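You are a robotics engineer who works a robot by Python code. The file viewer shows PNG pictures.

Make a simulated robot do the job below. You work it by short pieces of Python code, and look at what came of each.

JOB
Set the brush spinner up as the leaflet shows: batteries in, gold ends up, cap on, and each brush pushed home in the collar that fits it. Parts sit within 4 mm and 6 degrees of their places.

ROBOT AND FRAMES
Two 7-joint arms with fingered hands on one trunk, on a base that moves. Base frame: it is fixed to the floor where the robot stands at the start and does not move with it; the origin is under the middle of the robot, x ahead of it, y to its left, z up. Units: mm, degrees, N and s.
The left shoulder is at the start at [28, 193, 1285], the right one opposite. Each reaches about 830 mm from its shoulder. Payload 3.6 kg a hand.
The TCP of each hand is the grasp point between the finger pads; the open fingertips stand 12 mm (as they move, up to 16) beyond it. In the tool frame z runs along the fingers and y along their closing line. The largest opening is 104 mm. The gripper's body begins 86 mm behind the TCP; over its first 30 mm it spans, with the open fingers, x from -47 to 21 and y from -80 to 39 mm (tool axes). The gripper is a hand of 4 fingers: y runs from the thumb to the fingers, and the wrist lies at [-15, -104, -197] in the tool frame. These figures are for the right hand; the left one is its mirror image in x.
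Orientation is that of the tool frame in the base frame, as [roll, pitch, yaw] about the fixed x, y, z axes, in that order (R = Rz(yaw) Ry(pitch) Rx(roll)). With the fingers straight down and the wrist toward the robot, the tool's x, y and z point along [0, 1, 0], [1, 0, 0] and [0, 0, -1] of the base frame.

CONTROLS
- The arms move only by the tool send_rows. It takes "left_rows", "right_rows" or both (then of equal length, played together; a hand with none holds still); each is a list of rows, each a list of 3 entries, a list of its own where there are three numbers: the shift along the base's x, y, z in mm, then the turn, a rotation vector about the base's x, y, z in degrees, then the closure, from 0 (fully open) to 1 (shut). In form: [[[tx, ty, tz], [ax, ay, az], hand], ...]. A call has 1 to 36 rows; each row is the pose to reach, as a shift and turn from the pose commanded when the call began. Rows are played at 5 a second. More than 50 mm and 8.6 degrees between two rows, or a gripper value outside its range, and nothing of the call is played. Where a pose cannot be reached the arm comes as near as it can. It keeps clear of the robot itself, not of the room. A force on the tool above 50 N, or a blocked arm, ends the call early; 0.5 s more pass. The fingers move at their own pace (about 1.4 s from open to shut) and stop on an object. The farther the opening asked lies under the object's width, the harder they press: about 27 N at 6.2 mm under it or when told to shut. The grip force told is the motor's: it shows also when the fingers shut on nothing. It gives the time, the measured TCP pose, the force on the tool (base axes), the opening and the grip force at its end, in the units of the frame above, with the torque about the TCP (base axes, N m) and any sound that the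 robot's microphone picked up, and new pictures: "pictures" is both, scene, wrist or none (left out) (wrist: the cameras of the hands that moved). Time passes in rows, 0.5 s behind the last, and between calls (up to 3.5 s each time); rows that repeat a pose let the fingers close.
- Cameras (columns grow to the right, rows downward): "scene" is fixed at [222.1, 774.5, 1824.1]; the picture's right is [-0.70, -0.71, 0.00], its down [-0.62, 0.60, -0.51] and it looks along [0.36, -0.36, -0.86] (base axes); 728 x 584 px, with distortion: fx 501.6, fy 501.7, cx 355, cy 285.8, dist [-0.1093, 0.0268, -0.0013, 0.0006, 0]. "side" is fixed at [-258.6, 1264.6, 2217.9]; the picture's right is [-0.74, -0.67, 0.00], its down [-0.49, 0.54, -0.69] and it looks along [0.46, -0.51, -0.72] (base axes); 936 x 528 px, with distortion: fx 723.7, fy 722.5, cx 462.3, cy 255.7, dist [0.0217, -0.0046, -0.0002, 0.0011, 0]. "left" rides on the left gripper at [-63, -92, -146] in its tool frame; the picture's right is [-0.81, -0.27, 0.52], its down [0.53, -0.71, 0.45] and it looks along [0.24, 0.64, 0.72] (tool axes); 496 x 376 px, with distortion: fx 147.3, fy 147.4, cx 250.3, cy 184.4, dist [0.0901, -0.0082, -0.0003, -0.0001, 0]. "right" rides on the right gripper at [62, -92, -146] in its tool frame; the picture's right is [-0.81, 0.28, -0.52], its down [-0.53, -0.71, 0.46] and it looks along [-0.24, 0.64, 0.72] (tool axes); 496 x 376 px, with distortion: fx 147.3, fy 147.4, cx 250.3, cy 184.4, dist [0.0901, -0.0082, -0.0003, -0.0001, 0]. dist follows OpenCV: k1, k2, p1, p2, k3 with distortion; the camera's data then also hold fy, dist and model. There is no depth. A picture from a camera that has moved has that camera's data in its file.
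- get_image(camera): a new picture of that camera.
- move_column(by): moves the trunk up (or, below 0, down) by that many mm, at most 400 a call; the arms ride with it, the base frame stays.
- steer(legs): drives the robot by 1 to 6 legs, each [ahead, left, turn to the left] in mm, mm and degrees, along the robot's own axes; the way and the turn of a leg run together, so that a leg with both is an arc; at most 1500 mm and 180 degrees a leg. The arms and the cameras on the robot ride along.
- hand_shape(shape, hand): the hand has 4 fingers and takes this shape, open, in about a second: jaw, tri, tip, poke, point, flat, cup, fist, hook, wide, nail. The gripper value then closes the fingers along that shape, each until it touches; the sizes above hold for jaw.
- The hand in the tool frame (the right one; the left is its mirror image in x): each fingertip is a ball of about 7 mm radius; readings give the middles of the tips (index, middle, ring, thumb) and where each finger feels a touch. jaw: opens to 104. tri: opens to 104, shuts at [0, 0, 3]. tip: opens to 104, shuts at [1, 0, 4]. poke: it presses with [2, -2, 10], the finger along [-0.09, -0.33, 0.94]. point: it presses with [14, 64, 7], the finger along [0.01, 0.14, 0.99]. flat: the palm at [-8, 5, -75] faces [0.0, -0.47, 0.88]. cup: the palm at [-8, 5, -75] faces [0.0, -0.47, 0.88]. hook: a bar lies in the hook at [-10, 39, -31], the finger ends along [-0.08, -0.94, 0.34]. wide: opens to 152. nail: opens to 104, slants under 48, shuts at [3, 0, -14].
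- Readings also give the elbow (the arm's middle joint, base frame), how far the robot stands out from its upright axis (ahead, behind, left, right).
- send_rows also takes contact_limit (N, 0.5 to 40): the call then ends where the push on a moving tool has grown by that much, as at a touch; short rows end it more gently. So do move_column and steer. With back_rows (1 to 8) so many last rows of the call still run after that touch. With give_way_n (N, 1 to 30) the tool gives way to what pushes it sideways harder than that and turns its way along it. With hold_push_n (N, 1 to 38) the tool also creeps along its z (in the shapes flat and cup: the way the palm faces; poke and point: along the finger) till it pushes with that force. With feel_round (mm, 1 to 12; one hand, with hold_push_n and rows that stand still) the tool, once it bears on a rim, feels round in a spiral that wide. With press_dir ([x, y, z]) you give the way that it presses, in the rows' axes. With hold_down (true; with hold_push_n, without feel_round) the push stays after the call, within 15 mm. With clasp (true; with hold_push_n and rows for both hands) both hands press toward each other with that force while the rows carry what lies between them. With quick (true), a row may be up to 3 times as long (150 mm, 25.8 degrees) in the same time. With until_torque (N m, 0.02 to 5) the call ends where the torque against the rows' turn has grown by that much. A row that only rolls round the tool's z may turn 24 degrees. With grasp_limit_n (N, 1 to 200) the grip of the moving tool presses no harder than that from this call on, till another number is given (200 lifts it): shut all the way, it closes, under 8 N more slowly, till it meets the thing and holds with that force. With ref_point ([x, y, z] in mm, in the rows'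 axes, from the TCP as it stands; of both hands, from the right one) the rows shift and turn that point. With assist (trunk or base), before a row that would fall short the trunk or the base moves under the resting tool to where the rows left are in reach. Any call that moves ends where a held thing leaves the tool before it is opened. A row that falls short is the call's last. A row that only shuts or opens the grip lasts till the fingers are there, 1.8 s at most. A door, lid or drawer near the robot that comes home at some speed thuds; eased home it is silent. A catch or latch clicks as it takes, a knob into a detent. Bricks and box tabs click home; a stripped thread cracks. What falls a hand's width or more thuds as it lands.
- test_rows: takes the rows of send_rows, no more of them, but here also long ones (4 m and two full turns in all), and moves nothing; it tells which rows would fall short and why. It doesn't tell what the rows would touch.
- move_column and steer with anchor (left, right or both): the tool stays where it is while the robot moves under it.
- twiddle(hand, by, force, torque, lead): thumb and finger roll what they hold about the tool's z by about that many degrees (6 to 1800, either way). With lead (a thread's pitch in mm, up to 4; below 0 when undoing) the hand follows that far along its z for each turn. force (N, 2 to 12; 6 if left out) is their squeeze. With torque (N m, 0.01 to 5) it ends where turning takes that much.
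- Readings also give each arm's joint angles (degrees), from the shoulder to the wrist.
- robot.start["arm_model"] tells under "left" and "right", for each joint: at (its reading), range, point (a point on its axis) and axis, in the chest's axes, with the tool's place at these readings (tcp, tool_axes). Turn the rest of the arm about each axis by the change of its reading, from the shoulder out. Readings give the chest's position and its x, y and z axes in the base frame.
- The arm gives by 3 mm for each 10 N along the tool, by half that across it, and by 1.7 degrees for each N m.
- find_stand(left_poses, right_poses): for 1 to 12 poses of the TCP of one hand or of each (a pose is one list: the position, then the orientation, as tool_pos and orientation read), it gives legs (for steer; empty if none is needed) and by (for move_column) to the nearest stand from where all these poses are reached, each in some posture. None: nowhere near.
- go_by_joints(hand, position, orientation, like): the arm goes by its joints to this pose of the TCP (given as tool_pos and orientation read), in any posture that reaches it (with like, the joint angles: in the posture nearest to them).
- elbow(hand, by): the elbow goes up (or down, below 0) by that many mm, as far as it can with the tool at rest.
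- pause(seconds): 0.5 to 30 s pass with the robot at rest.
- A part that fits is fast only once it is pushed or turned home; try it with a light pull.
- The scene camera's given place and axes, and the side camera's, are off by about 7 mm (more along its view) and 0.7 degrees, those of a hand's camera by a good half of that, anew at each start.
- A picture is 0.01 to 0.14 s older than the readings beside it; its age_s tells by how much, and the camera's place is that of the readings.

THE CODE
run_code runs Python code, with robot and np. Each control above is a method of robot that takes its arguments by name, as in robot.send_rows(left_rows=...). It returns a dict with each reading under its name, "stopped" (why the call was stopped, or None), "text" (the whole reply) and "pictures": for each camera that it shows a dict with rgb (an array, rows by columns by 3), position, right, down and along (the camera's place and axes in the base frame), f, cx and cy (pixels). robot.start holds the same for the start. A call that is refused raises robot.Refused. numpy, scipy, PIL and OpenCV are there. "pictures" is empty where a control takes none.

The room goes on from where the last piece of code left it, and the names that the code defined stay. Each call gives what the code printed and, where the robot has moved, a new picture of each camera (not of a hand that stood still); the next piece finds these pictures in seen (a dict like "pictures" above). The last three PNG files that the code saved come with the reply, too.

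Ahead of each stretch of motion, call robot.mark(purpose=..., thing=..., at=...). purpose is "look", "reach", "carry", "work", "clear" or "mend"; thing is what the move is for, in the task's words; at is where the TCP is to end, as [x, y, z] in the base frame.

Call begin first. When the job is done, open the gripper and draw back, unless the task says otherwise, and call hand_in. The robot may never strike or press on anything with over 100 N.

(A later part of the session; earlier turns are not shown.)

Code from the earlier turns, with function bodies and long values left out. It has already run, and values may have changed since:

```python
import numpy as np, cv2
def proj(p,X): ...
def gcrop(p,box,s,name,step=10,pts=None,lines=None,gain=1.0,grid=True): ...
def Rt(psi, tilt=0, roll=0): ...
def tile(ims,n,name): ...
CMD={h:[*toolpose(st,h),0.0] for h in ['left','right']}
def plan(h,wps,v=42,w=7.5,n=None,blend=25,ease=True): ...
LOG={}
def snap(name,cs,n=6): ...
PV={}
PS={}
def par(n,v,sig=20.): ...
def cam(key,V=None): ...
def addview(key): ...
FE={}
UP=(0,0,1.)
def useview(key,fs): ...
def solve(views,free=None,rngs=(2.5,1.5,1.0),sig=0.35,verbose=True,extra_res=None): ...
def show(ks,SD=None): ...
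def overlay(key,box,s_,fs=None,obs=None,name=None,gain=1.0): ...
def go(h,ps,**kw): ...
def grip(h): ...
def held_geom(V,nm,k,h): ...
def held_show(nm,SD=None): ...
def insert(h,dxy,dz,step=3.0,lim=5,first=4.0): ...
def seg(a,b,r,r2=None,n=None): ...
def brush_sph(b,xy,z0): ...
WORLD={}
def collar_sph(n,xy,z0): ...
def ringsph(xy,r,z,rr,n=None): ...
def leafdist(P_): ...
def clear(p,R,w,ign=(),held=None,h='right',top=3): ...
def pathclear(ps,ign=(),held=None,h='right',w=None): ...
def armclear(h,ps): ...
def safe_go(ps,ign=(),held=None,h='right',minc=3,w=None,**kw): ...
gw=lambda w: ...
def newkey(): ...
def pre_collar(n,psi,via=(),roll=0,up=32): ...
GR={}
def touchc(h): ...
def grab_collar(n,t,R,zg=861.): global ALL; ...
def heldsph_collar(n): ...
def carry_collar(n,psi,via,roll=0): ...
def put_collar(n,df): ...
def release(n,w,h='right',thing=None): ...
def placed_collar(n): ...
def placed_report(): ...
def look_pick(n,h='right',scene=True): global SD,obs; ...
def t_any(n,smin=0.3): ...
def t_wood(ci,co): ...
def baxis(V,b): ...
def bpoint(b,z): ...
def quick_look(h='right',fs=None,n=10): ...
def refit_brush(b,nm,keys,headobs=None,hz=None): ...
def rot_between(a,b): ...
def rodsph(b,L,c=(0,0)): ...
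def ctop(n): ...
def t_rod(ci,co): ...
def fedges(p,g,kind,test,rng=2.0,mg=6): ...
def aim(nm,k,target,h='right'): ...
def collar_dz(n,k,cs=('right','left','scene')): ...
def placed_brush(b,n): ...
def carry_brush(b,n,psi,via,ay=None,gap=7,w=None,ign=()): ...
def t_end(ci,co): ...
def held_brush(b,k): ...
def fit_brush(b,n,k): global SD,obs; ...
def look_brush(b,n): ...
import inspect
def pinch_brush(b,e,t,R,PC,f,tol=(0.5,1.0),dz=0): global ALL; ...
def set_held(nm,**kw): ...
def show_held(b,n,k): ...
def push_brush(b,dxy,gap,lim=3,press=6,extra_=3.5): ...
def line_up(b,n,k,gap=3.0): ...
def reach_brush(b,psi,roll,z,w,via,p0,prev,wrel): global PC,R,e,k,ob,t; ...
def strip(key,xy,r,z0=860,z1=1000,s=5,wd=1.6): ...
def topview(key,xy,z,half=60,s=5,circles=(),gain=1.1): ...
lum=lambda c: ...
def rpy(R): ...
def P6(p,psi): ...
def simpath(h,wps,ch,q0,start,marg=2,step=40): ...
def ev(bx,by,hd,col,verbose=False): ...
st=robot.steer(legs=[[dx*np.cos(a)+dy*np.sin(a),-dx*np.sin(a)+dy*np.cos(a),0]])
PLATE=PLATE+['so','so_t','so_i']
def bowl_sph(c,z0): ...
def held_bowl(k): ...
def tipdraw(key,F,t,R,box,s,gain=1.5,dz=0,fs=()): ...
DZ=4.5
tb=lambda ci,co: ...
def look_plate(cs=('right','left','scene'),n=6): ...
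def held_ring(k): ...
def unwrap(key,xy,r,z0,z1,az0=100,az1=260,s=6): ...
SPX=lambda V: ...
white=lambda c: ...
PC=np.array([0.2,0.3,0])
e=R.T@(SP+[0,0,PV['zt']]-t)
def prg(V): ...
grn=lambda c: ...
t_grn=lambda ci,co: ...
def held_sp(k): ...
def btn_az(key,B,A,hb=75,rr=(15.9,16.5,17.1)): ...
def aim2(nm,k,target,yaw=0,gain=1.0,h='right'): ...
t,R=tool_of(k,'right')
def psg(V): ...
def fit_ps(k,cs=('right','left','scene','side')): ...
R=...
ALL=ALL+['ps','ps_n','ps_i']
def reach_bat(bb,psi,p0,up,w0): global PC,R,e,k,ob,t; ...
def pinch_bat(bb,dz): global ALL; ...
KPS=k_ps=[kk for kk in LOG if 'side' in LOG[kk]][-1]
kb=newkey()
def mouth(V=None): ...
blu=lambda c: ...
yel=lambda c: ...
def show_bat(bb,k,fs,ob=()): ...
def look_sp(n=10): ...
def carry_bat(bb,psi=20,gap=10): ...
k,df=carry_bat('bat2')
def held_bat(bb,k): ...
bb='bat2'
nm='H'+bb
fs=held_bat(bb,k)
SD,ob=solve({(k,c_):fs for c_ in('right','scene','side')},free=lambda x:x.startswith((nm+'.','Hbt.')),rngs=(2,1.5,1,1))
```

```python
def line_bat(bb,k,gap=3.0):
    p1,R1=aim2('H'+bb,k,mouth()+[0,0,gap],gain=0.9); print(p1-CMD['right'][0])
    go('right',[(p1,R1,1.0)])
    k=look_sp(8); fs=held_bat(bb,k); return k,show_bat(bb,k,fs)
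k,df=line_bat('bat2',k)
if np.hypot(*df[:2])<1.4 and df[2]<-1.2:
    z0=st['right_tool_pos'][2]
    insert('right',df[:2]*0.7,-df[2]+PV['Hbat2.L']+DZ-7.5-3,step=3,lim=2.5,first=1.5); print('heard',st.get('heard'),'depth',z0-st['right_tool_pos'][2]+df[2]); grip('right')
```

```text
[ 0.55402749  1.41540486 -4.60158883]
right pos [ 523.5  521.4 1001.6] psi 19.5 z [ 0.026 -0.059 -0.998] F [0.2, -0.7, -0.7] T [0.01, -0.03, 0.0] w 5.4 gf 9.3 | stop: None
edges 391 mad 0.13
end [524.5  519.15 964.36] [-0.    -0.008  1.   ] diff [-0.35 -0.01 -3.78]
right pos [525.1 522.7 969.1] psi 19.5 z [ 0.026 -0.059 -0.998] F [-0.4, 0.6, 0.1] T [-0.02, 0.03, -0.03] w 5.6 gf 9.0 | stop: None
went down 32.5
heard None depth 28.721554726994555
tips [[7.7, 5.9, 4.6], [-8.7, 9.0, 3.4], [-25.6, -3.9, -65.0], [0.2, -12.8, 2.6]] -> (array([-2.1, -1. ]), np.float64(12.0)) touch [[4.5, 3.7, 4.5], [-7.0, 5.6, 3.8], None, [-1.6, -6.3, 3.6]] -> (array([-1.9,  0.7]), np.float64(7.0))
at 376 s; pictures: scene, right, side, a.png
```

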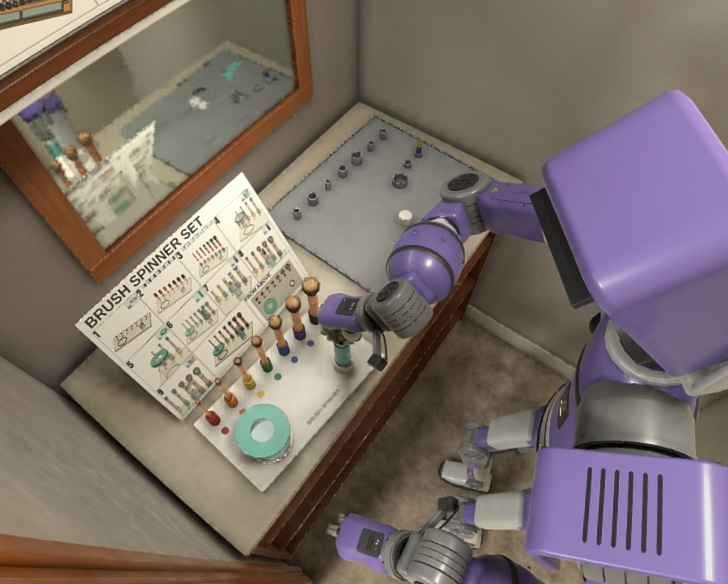

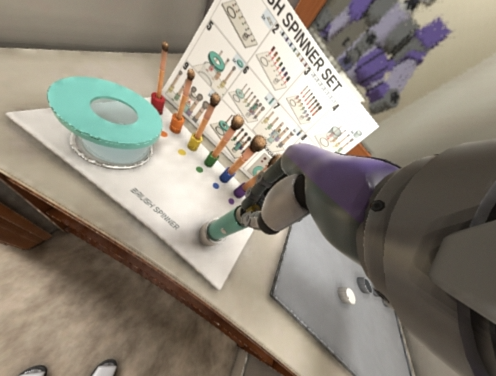

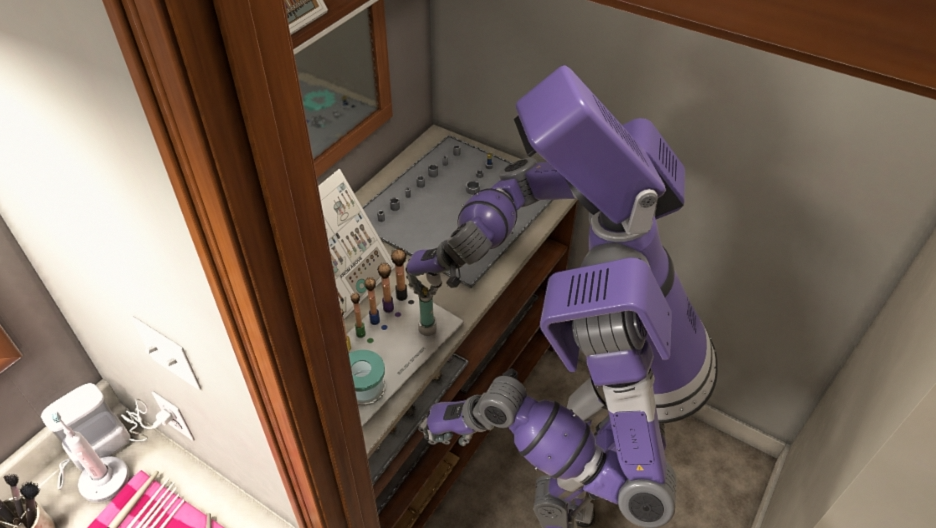

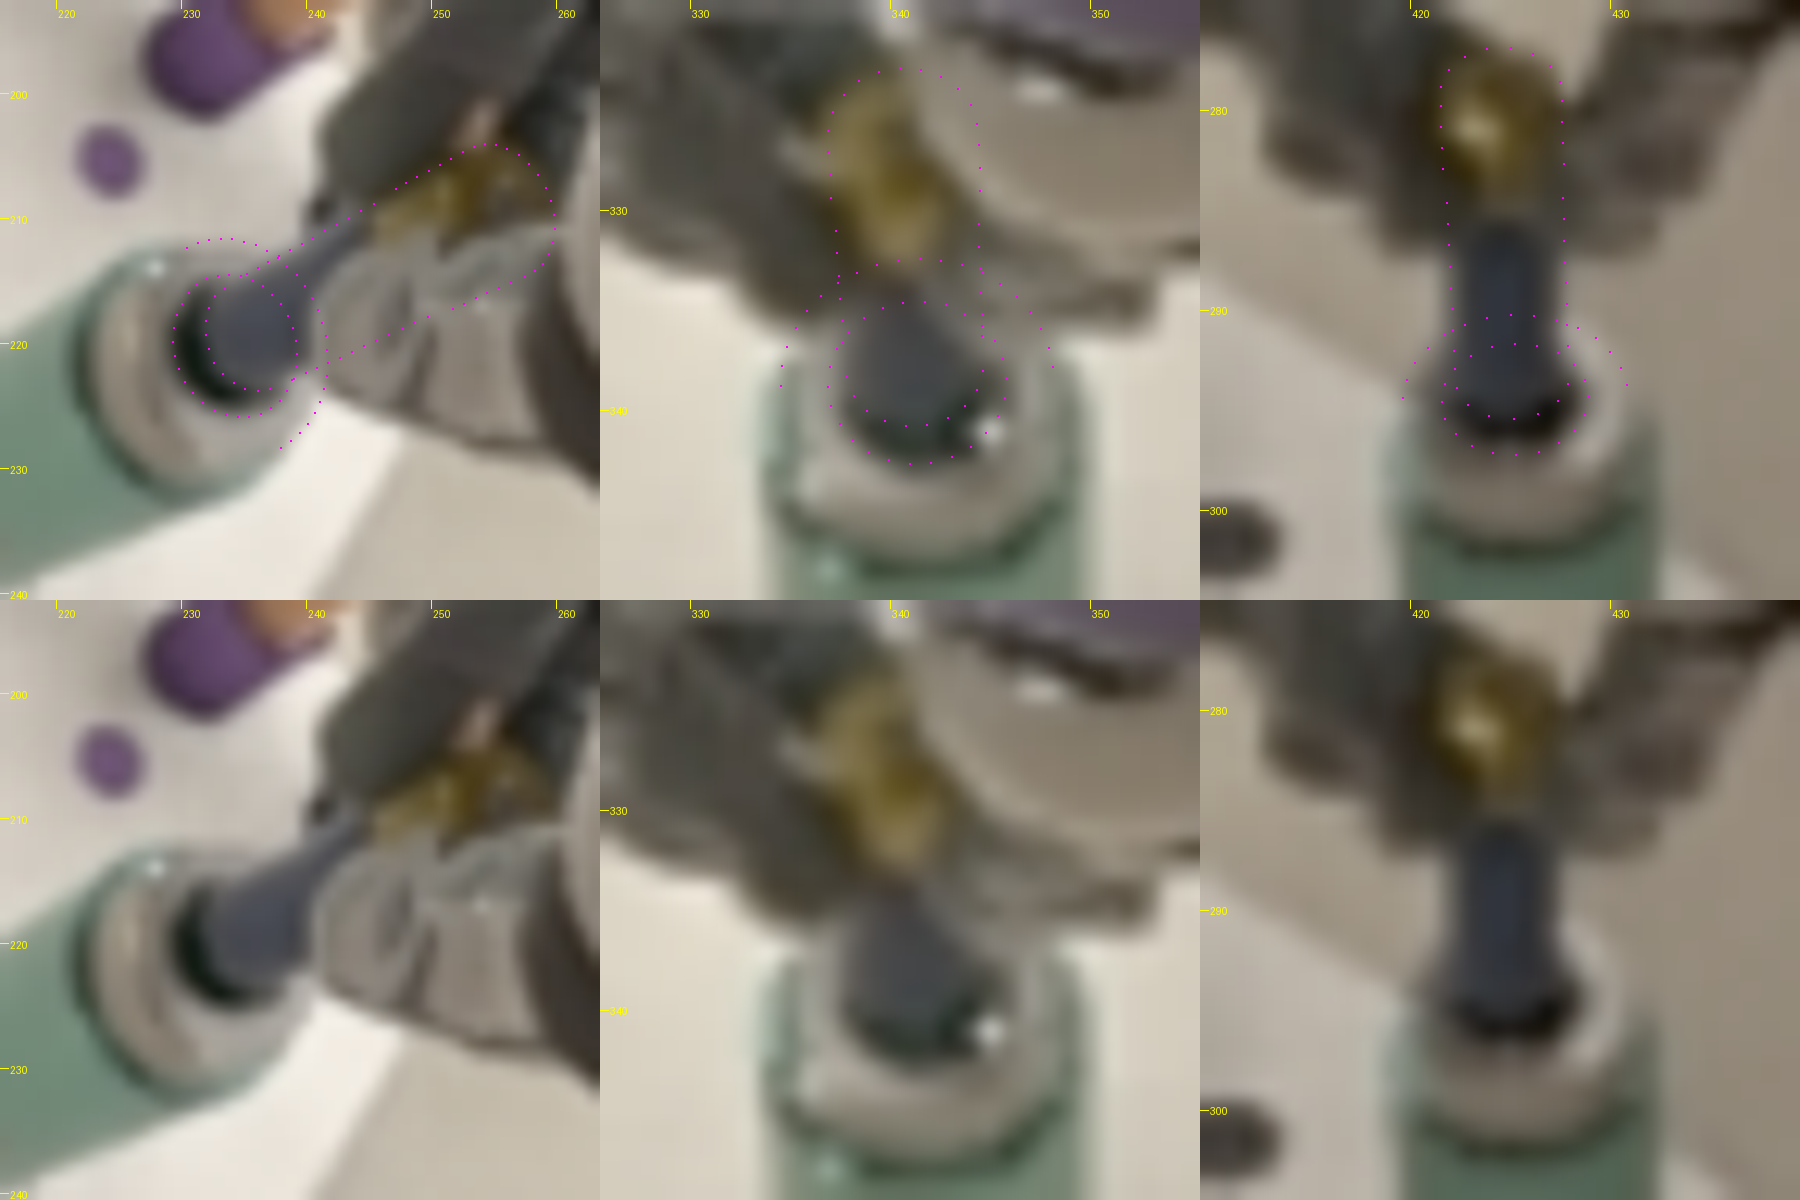

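```python
p0=release('battery',34,thing='battery'); print(st.get('right_touch'),st['right_fingertips'],st.get('heard'))
k=look_sp(8)
def show_mouth(k,name='a.png'):
    ims=[]
    for c_,w in(('right',24),('scene',15),('side',15)):
        u=proj(cam((k,c_)),mouth())[0]; box=(u[0]-w,u[1]-w,u[0]+w,u[1]+w); ims.append(overlay((k,c_),box,300/w,fs=['ps','ps_n','ps_i'],obs=[],gain=1.6))
    tile(ims,3,name)
show_mouth(k)
```

```text
None [[9.1, 24.3, 3.4], [-9.1, 24.9, 4.2], [-25.3, -7.3, -56.5], [-0.3, -24.9, 3.6]] None
edges 418 mad 0.15
at 378 s; pictures: scene, right, side, a.png
```

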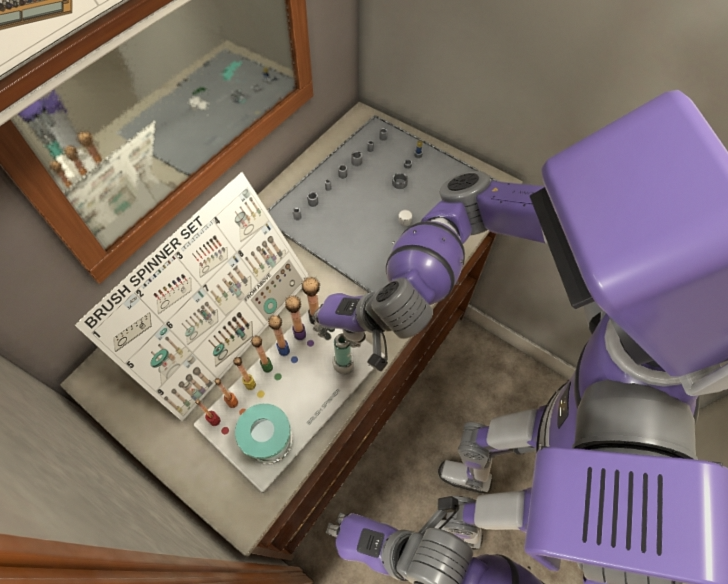

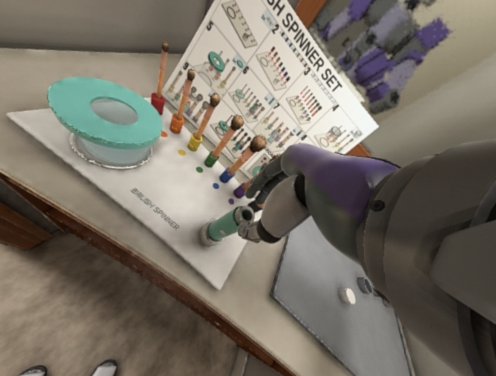

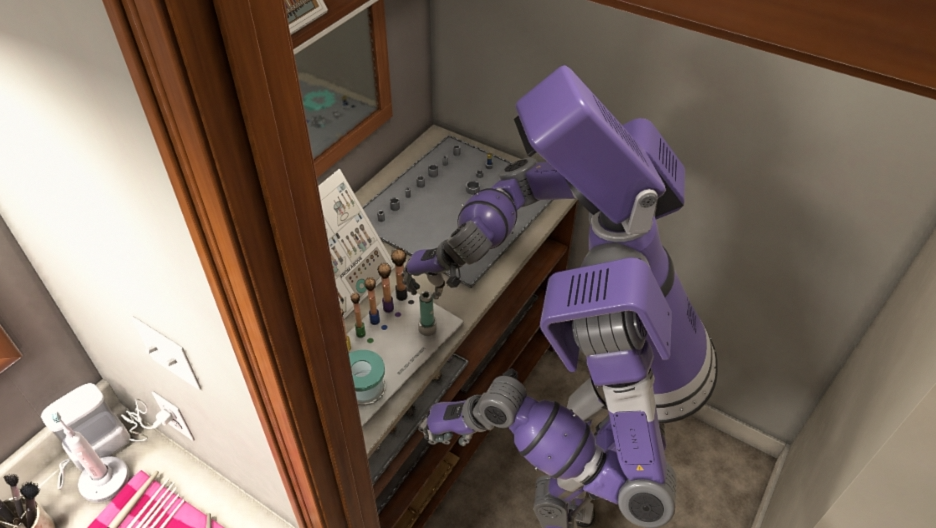

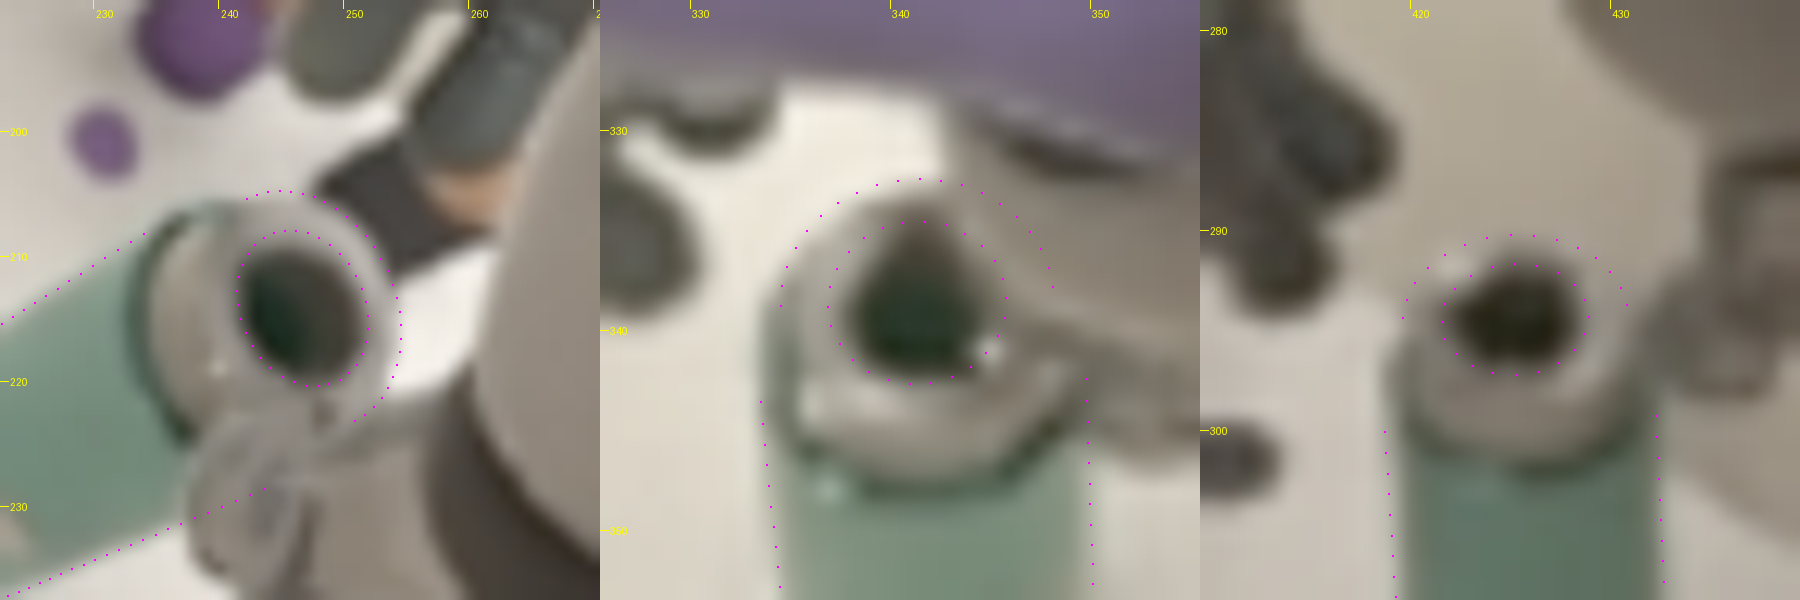

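```python
ob=fit_ps(k,('right','scene','side')); print(mouth())
src=inspect.getsource(reach_bat).replace('PC=np.array([0.3,1.2,0])','PC=np.array([0.5,1.2,0])').replace('874.5','872.8'); exec(src)
FE['bat1']['test']=lambda ci,co:(yel(ci)>0.4)&(yel(co)<0.3)
FE['hsp']=dict(fn=lambda V:((V['sp.x'],V['sp.y'],V['zt']),UP,20,0,20,16),kind='t',test=None)
reach_bat('bat1',-25,p0,22,34)
```

```text
edges 90 mad 0.24
ps.tx=0.32(0.32)  ps.ty=-0.15(0.22)  ps.x=523.30(0.37)  ps.y=519.35(0.33)  ps.z=836.17(0.79)
[523.99894712 519.01419928 960.43905593]
19
clearance [(10.0, 0, 'thumb', 'ps')]
clearance [(9.9, 5, 'middle', 'bat1'), (102.7, 0, 'index', 'table')]
own 10.0 target 9.9
clearance [(24.3, 18, 'index', 'table'), (34.5, 3, 'index', 'p_b5'), (42.3, 17, 'palm', 'wall'), (48.3, 0, 'middle', 'p_b2')]
arm (92, 17, 'wall') ikerr 0.0 q [ 46.  71. -55.  47.  65. -33.  43.]
right pos [816.  -46.3 872.7] psi -24.8 z [-0.006 -0.005 -1.   ] F [0.2, 0.8, 0.0] T [0.01, 0.01, -0.02] w 34.7 gf 0.1 | stop: None
edges 18 mad 0.23
[816.1 -45.5 873. ] battery in tool [ 1.89  2.01 -1.02] [[9.1, 24.3, 3.4], [-8.1, 24.9, 3.6], [-25.3, -7.3, -56.5], [-0.3, -24.9, 3.6]] None
at 382 s; pictures: scene, right, side, a.png
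```

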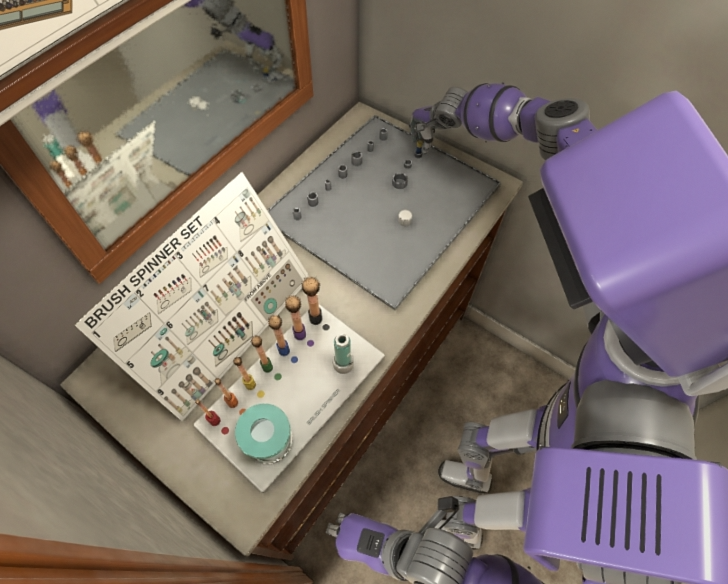

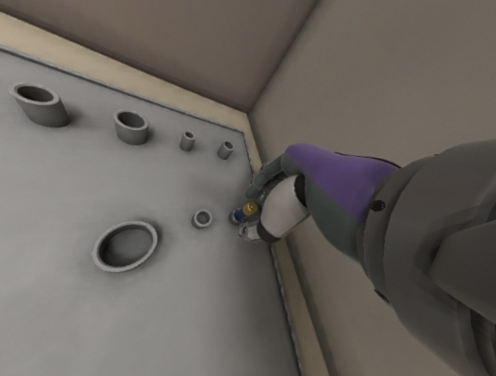

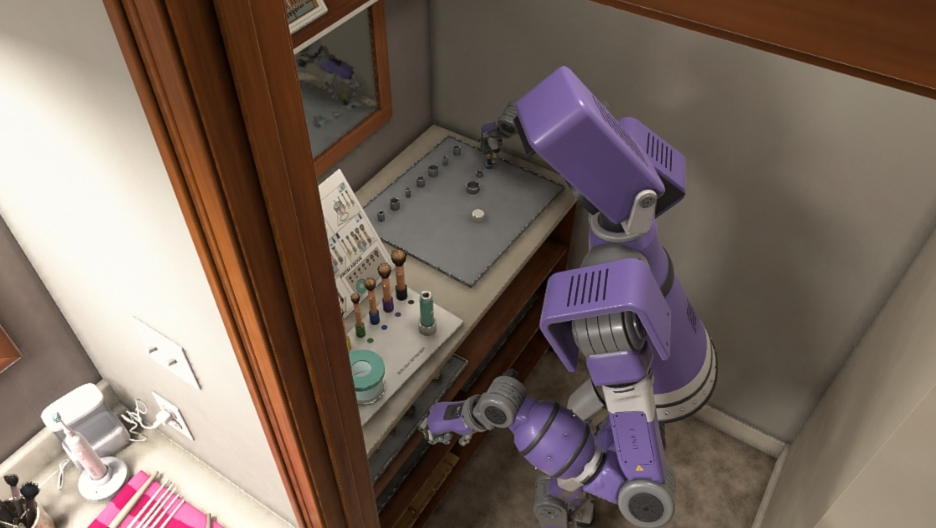

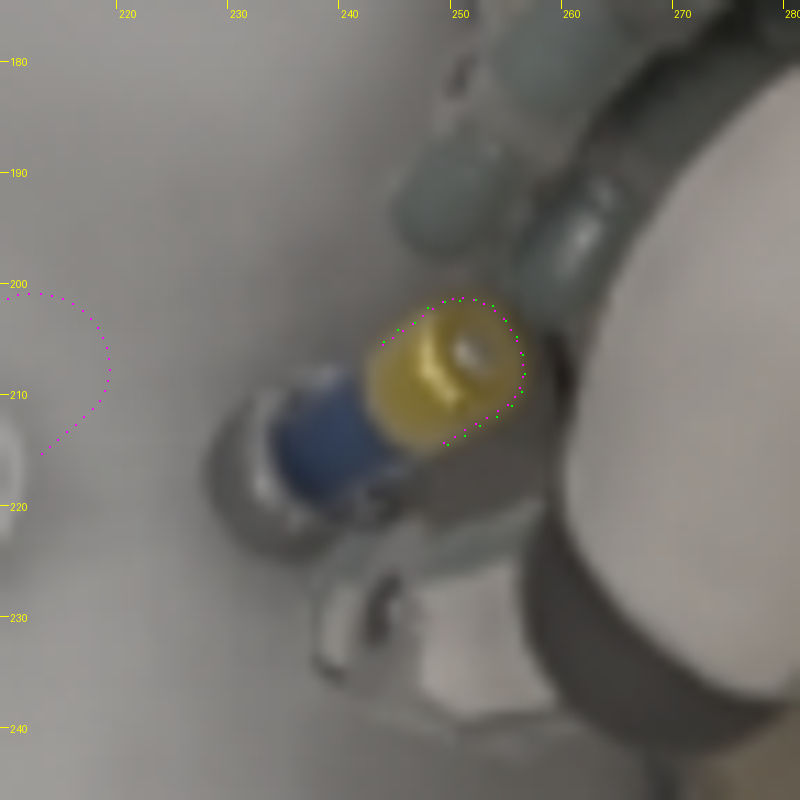

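```python
PC=np.array([0.9,1.4,0])
pinch_bat('bat1',-1.0)
if abs(GR['bat1']['c'][0])<2.6:
    GR['bat1']['L']+=1.2
    k,df=carry_bat('bat1')
```

```text
right pos [817.6 -44.5 872.2] psi -24.8 z [-0.006 -0.005 -1.   ] F [-0.3, 0.2, -0.4] T [0.0, 0.01, -0.02] w 8.7 gf 6.7 | stop: None
tips [[9.2, 10.3, 4.0], [-8.6, 11.2, 3.0], [-25.3, -7.3, -56.5], [0.0, -11.3, 3.1]] -> (array([-0.2,  1.5]), np.float64(12.8)) touch [[5.0, 7.6, 4.3], [-5.8, 6.0, 3.1], None, [0.1, -4.5, 2.6]] -> (array([0.2, 2.5]), np.float64(7.0))
{'c': array([0., 2.]), 'L': np.float64(35.70528302254736), 'A': array([-0.00441684, -0.00376577, -0.99998316])}
21
clearance [(8.8, 20, 'held', 'ps'), (28.2, 0, 'index', 'table'), (41.4, 1, 'palm', 'wall'), (56.8, 4, 'held', 'hold_sp')]
arm (91, 1, 'wall') ikerr 0.0 q [  65.   34.  -65.  129.   26. -108.   80.]
right pos [ 520.8  518.1 1010.6] psi 20.3 z [-0.003 -0.012 -1.   ] F [0.1, -0.5, -0.1] T [-0.02, 0.02, 0.01] w 6.0 gf 9.5 | stop: None
tips [[9.4, 10.7, 3.3], [-9.2, 9.9, 2.6], [-25.0, -4.8, -65.0], [0.6, -9.5, 3.1]] -> (array([0.4, 2.6]), np.float64(12.1)) touch [[6.7, 6.5, 4.4], [-5.2, 6.2, 3.0], None, [0.1, -3.7, 3.7]] -> (array([0.8, 3.1]), np.float64(6.8))
edges 376 mad 0.20
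edges 54 mad 0.13
Hbat1.gx=0.17(0.43)  Hbat1.gy=2.28(0.53)  Hbat1.L=36.73(0.68)  Hbat1.ax=-0.18(0.89)  Hbat1.ay=3.28(1.07)
bottom in tool [ 0.29  0.18 39.97]
{('right', ''): 15, ('right', 'e'): 12, ('right', 't'): 5, ('scene', 'e'): 6, ('side', ''): 10, ('side', 'e'): 6} 6.6380872282168175
end [520.71 517.38 970.38] [0.058 0.029 0.998] diff [ 3.29  1.63 -9.94]
at 388 s; pictures: scene, right, side, a.png
```

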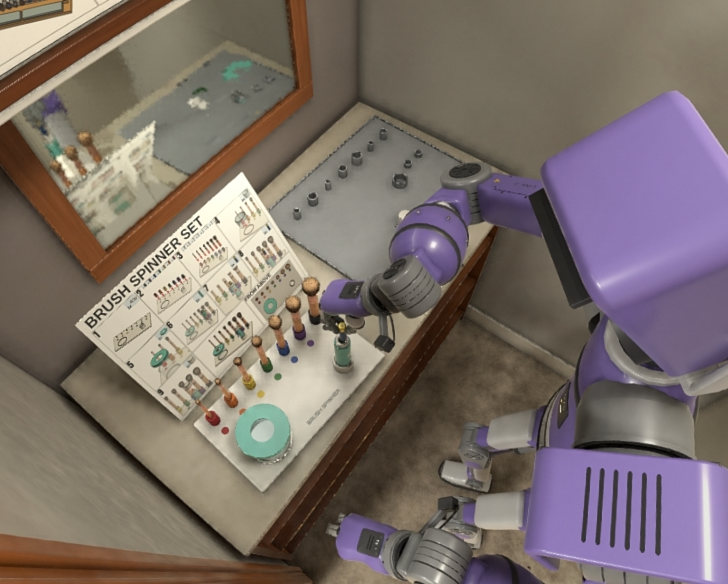

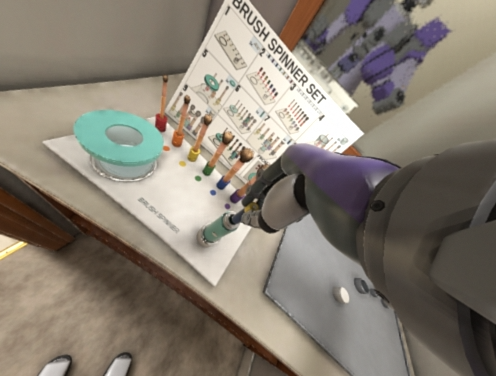

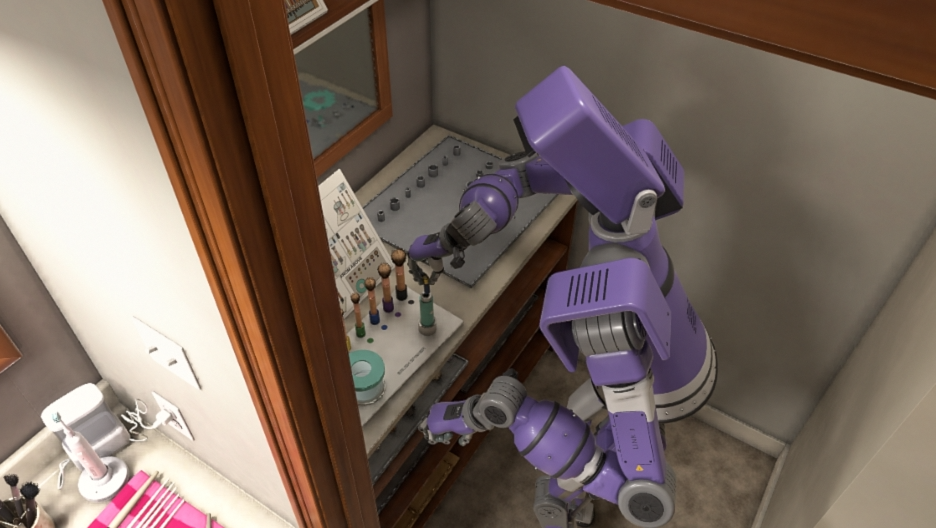

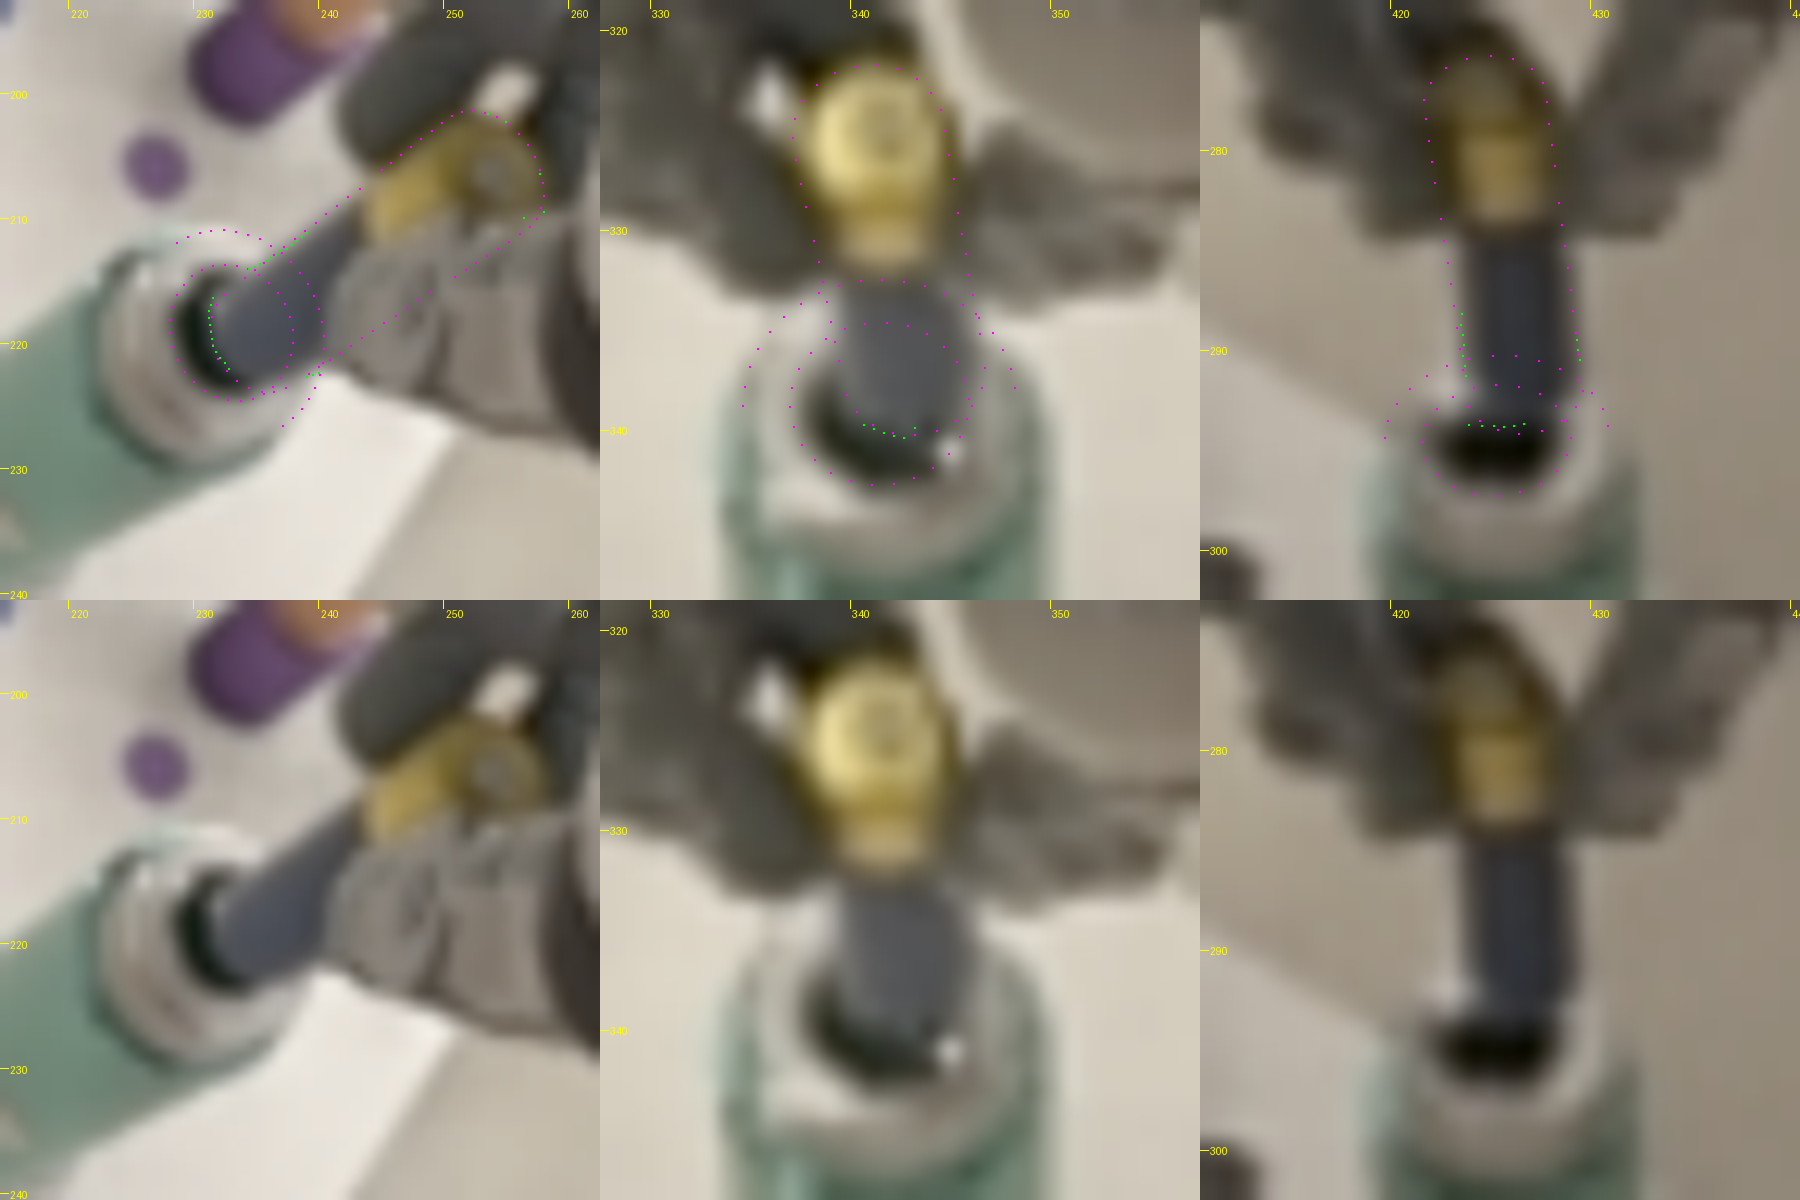

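```python
PV['Hbat1.ay']=2.7; PV['Hbat1.gy']=1.95
k,df=line_bat('bat1',k)
if np.hypot(*df[:2])<1.4 and df[2]<-1.2:
    z0=st['right_tool_pos'][2]
    insert('right',df[:2]*0.7,-df[2]+PV['Hbat1.L']+DZ-7.5-3,step=3,lim=2.5,first=1.5); print('heard',st.get('heard'),'depth',z0-st['right_tool_pos'][2]+df[2]); grip('right')
```

```text
[ 1.19702453  0.52739717 -6.97291296]
right pos [ 523.3  517.8 1002.7] psi 20.1 z [ 0.043  0.016 -0.999] F [-1.3, -0.3, -0.6] T [-0.01, 0.0, -0.01] w 6.0 gf 9.0 | stop: None
edges 381 mad 0.14
end [523.94 518.54 962.97] [0.003 0.    1.   ] diff [ 0.06  0.48 -2.53]
right pos [522.1 519.5 969.6] psi 20.2 z [ 0.042  0.012 -0.999] F [0.5, 0.2, -0.3] T [0.01, -0.03, 0.0] w 6.0 gf 9.0 | stop: None
went down 33.1
heard None depth 30.57403674801526
tips [[9.4, 10.7, 3.3], [-9.2, 9.9, 2.6], [-25.0, -4.8, -65.0], [0.6, -9.5, 3.1]] -> (array([0.4, 2.6]), np.float64(12.1)) touch [[6.5, 7.2, 4.9], [-5.1, 6.2, 2.6], None, [0.5, -3.8, 3.0]] -> (array([1. , 3.1]), np.float64(6.9))
at 392 s; pictures: scene, right, side, a.png
```

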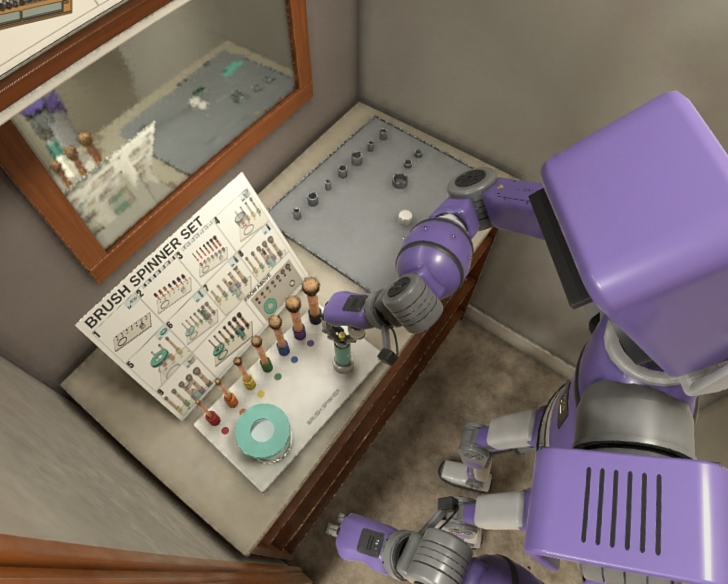

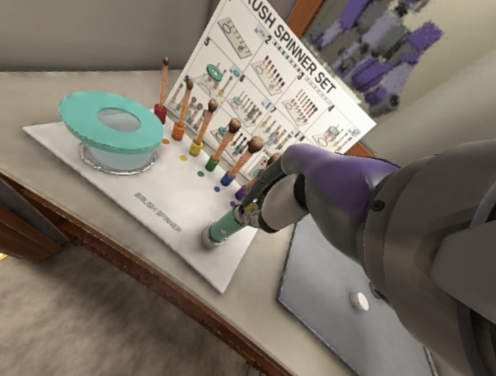

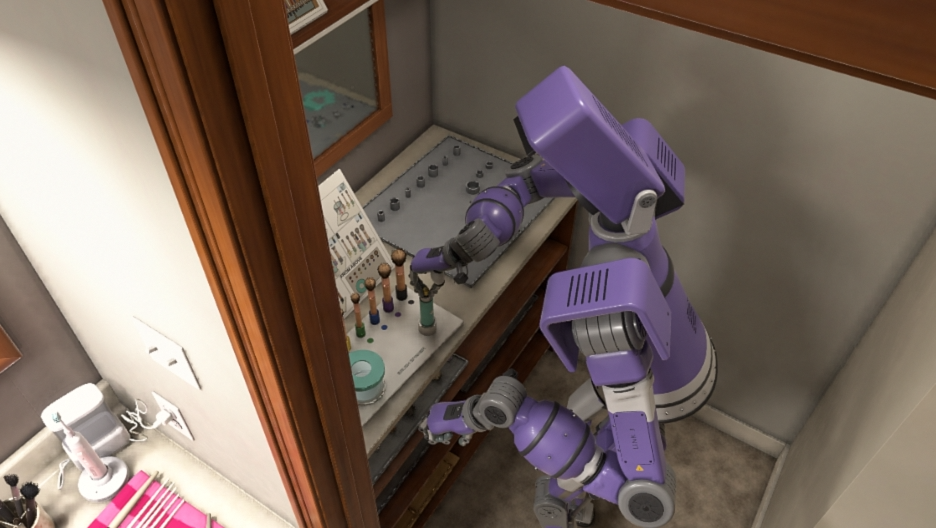

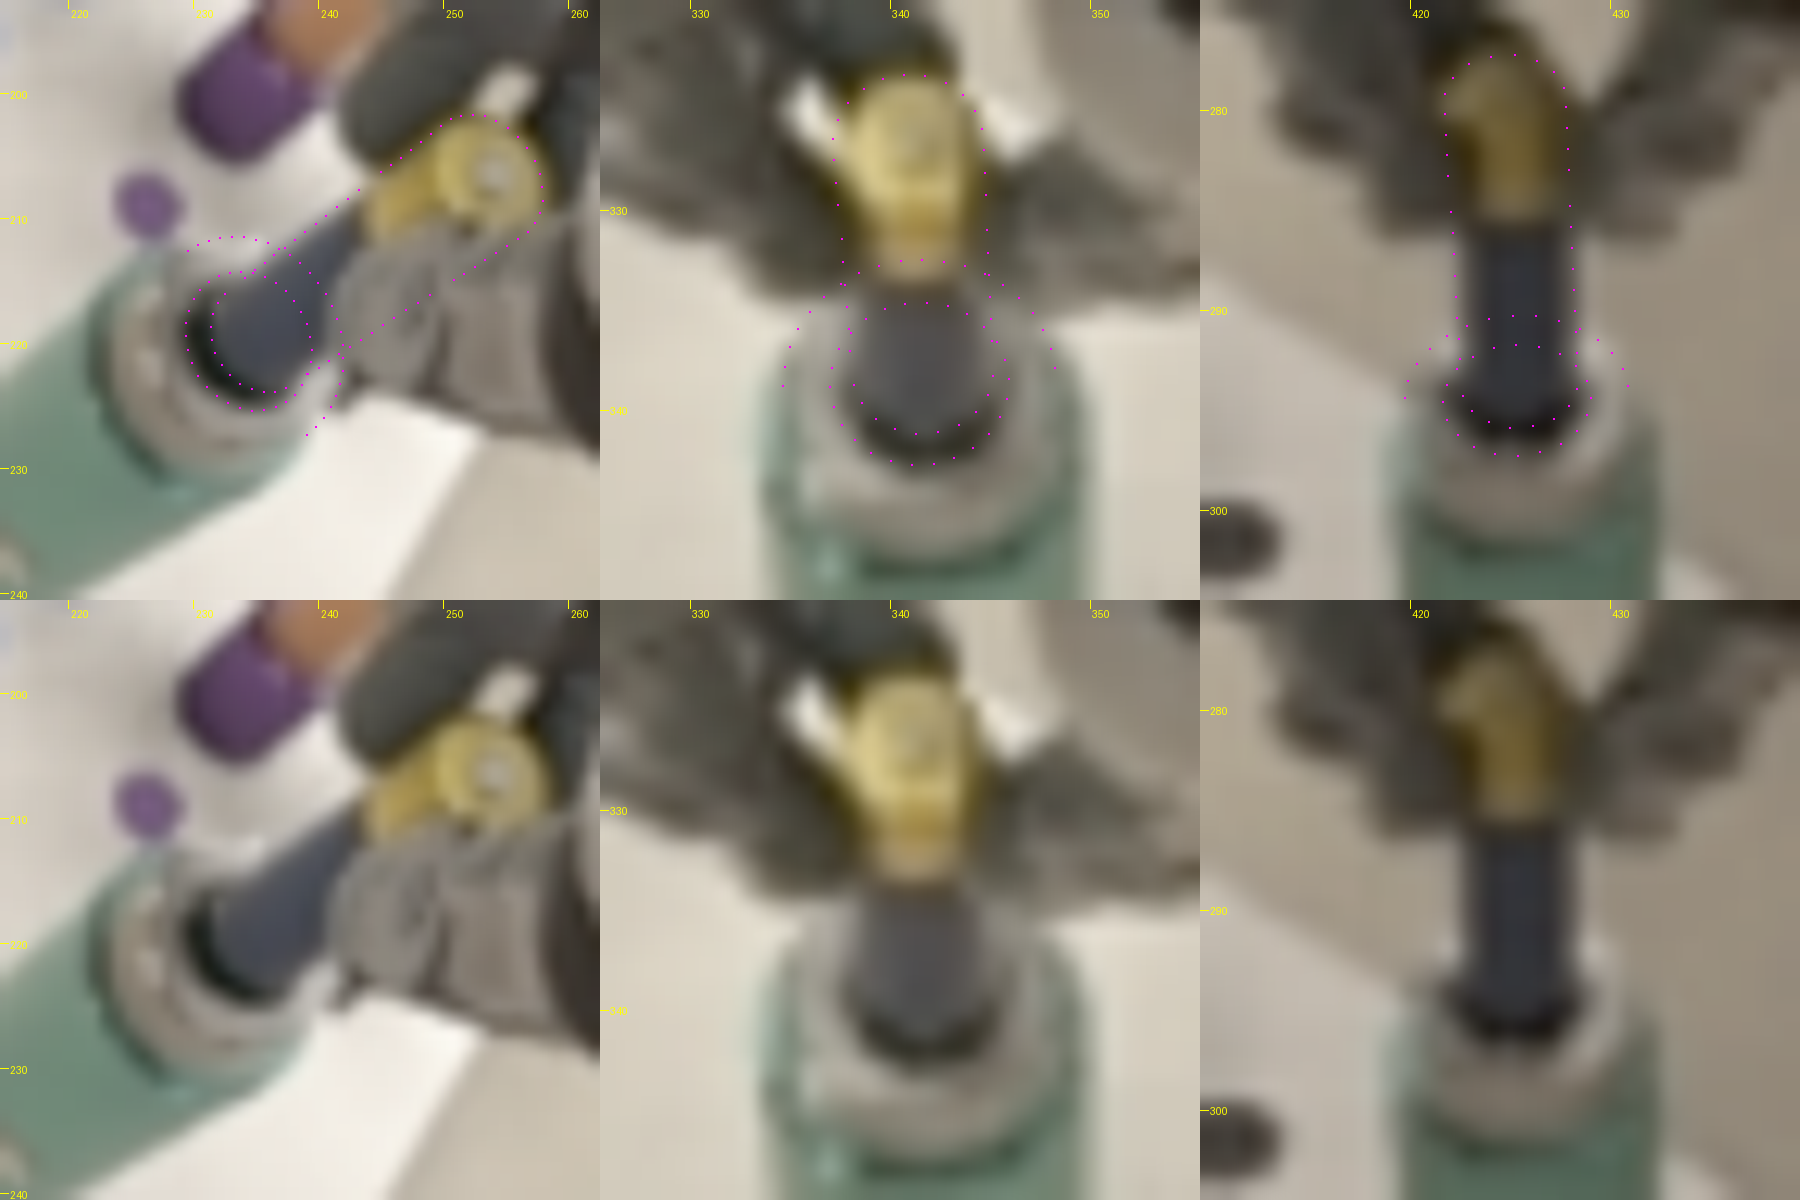

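```python
p0=release('battery',34,thing='battery'); print(st.get('right_touch'),st['right_fingertips'],st.get('heard'))
k=look_sp(10); show_mouth(k); KB2=k
```

```text
None [[8.3, 23.8, 3.9], [-8.5, 24.5, 3.9], [-24.8, -6.8, -55.2], [-0.1, -25.5, 2.3]] None
edges 406 mad 0.16
at 393 s; pictures: scene, right, side, a.png
```

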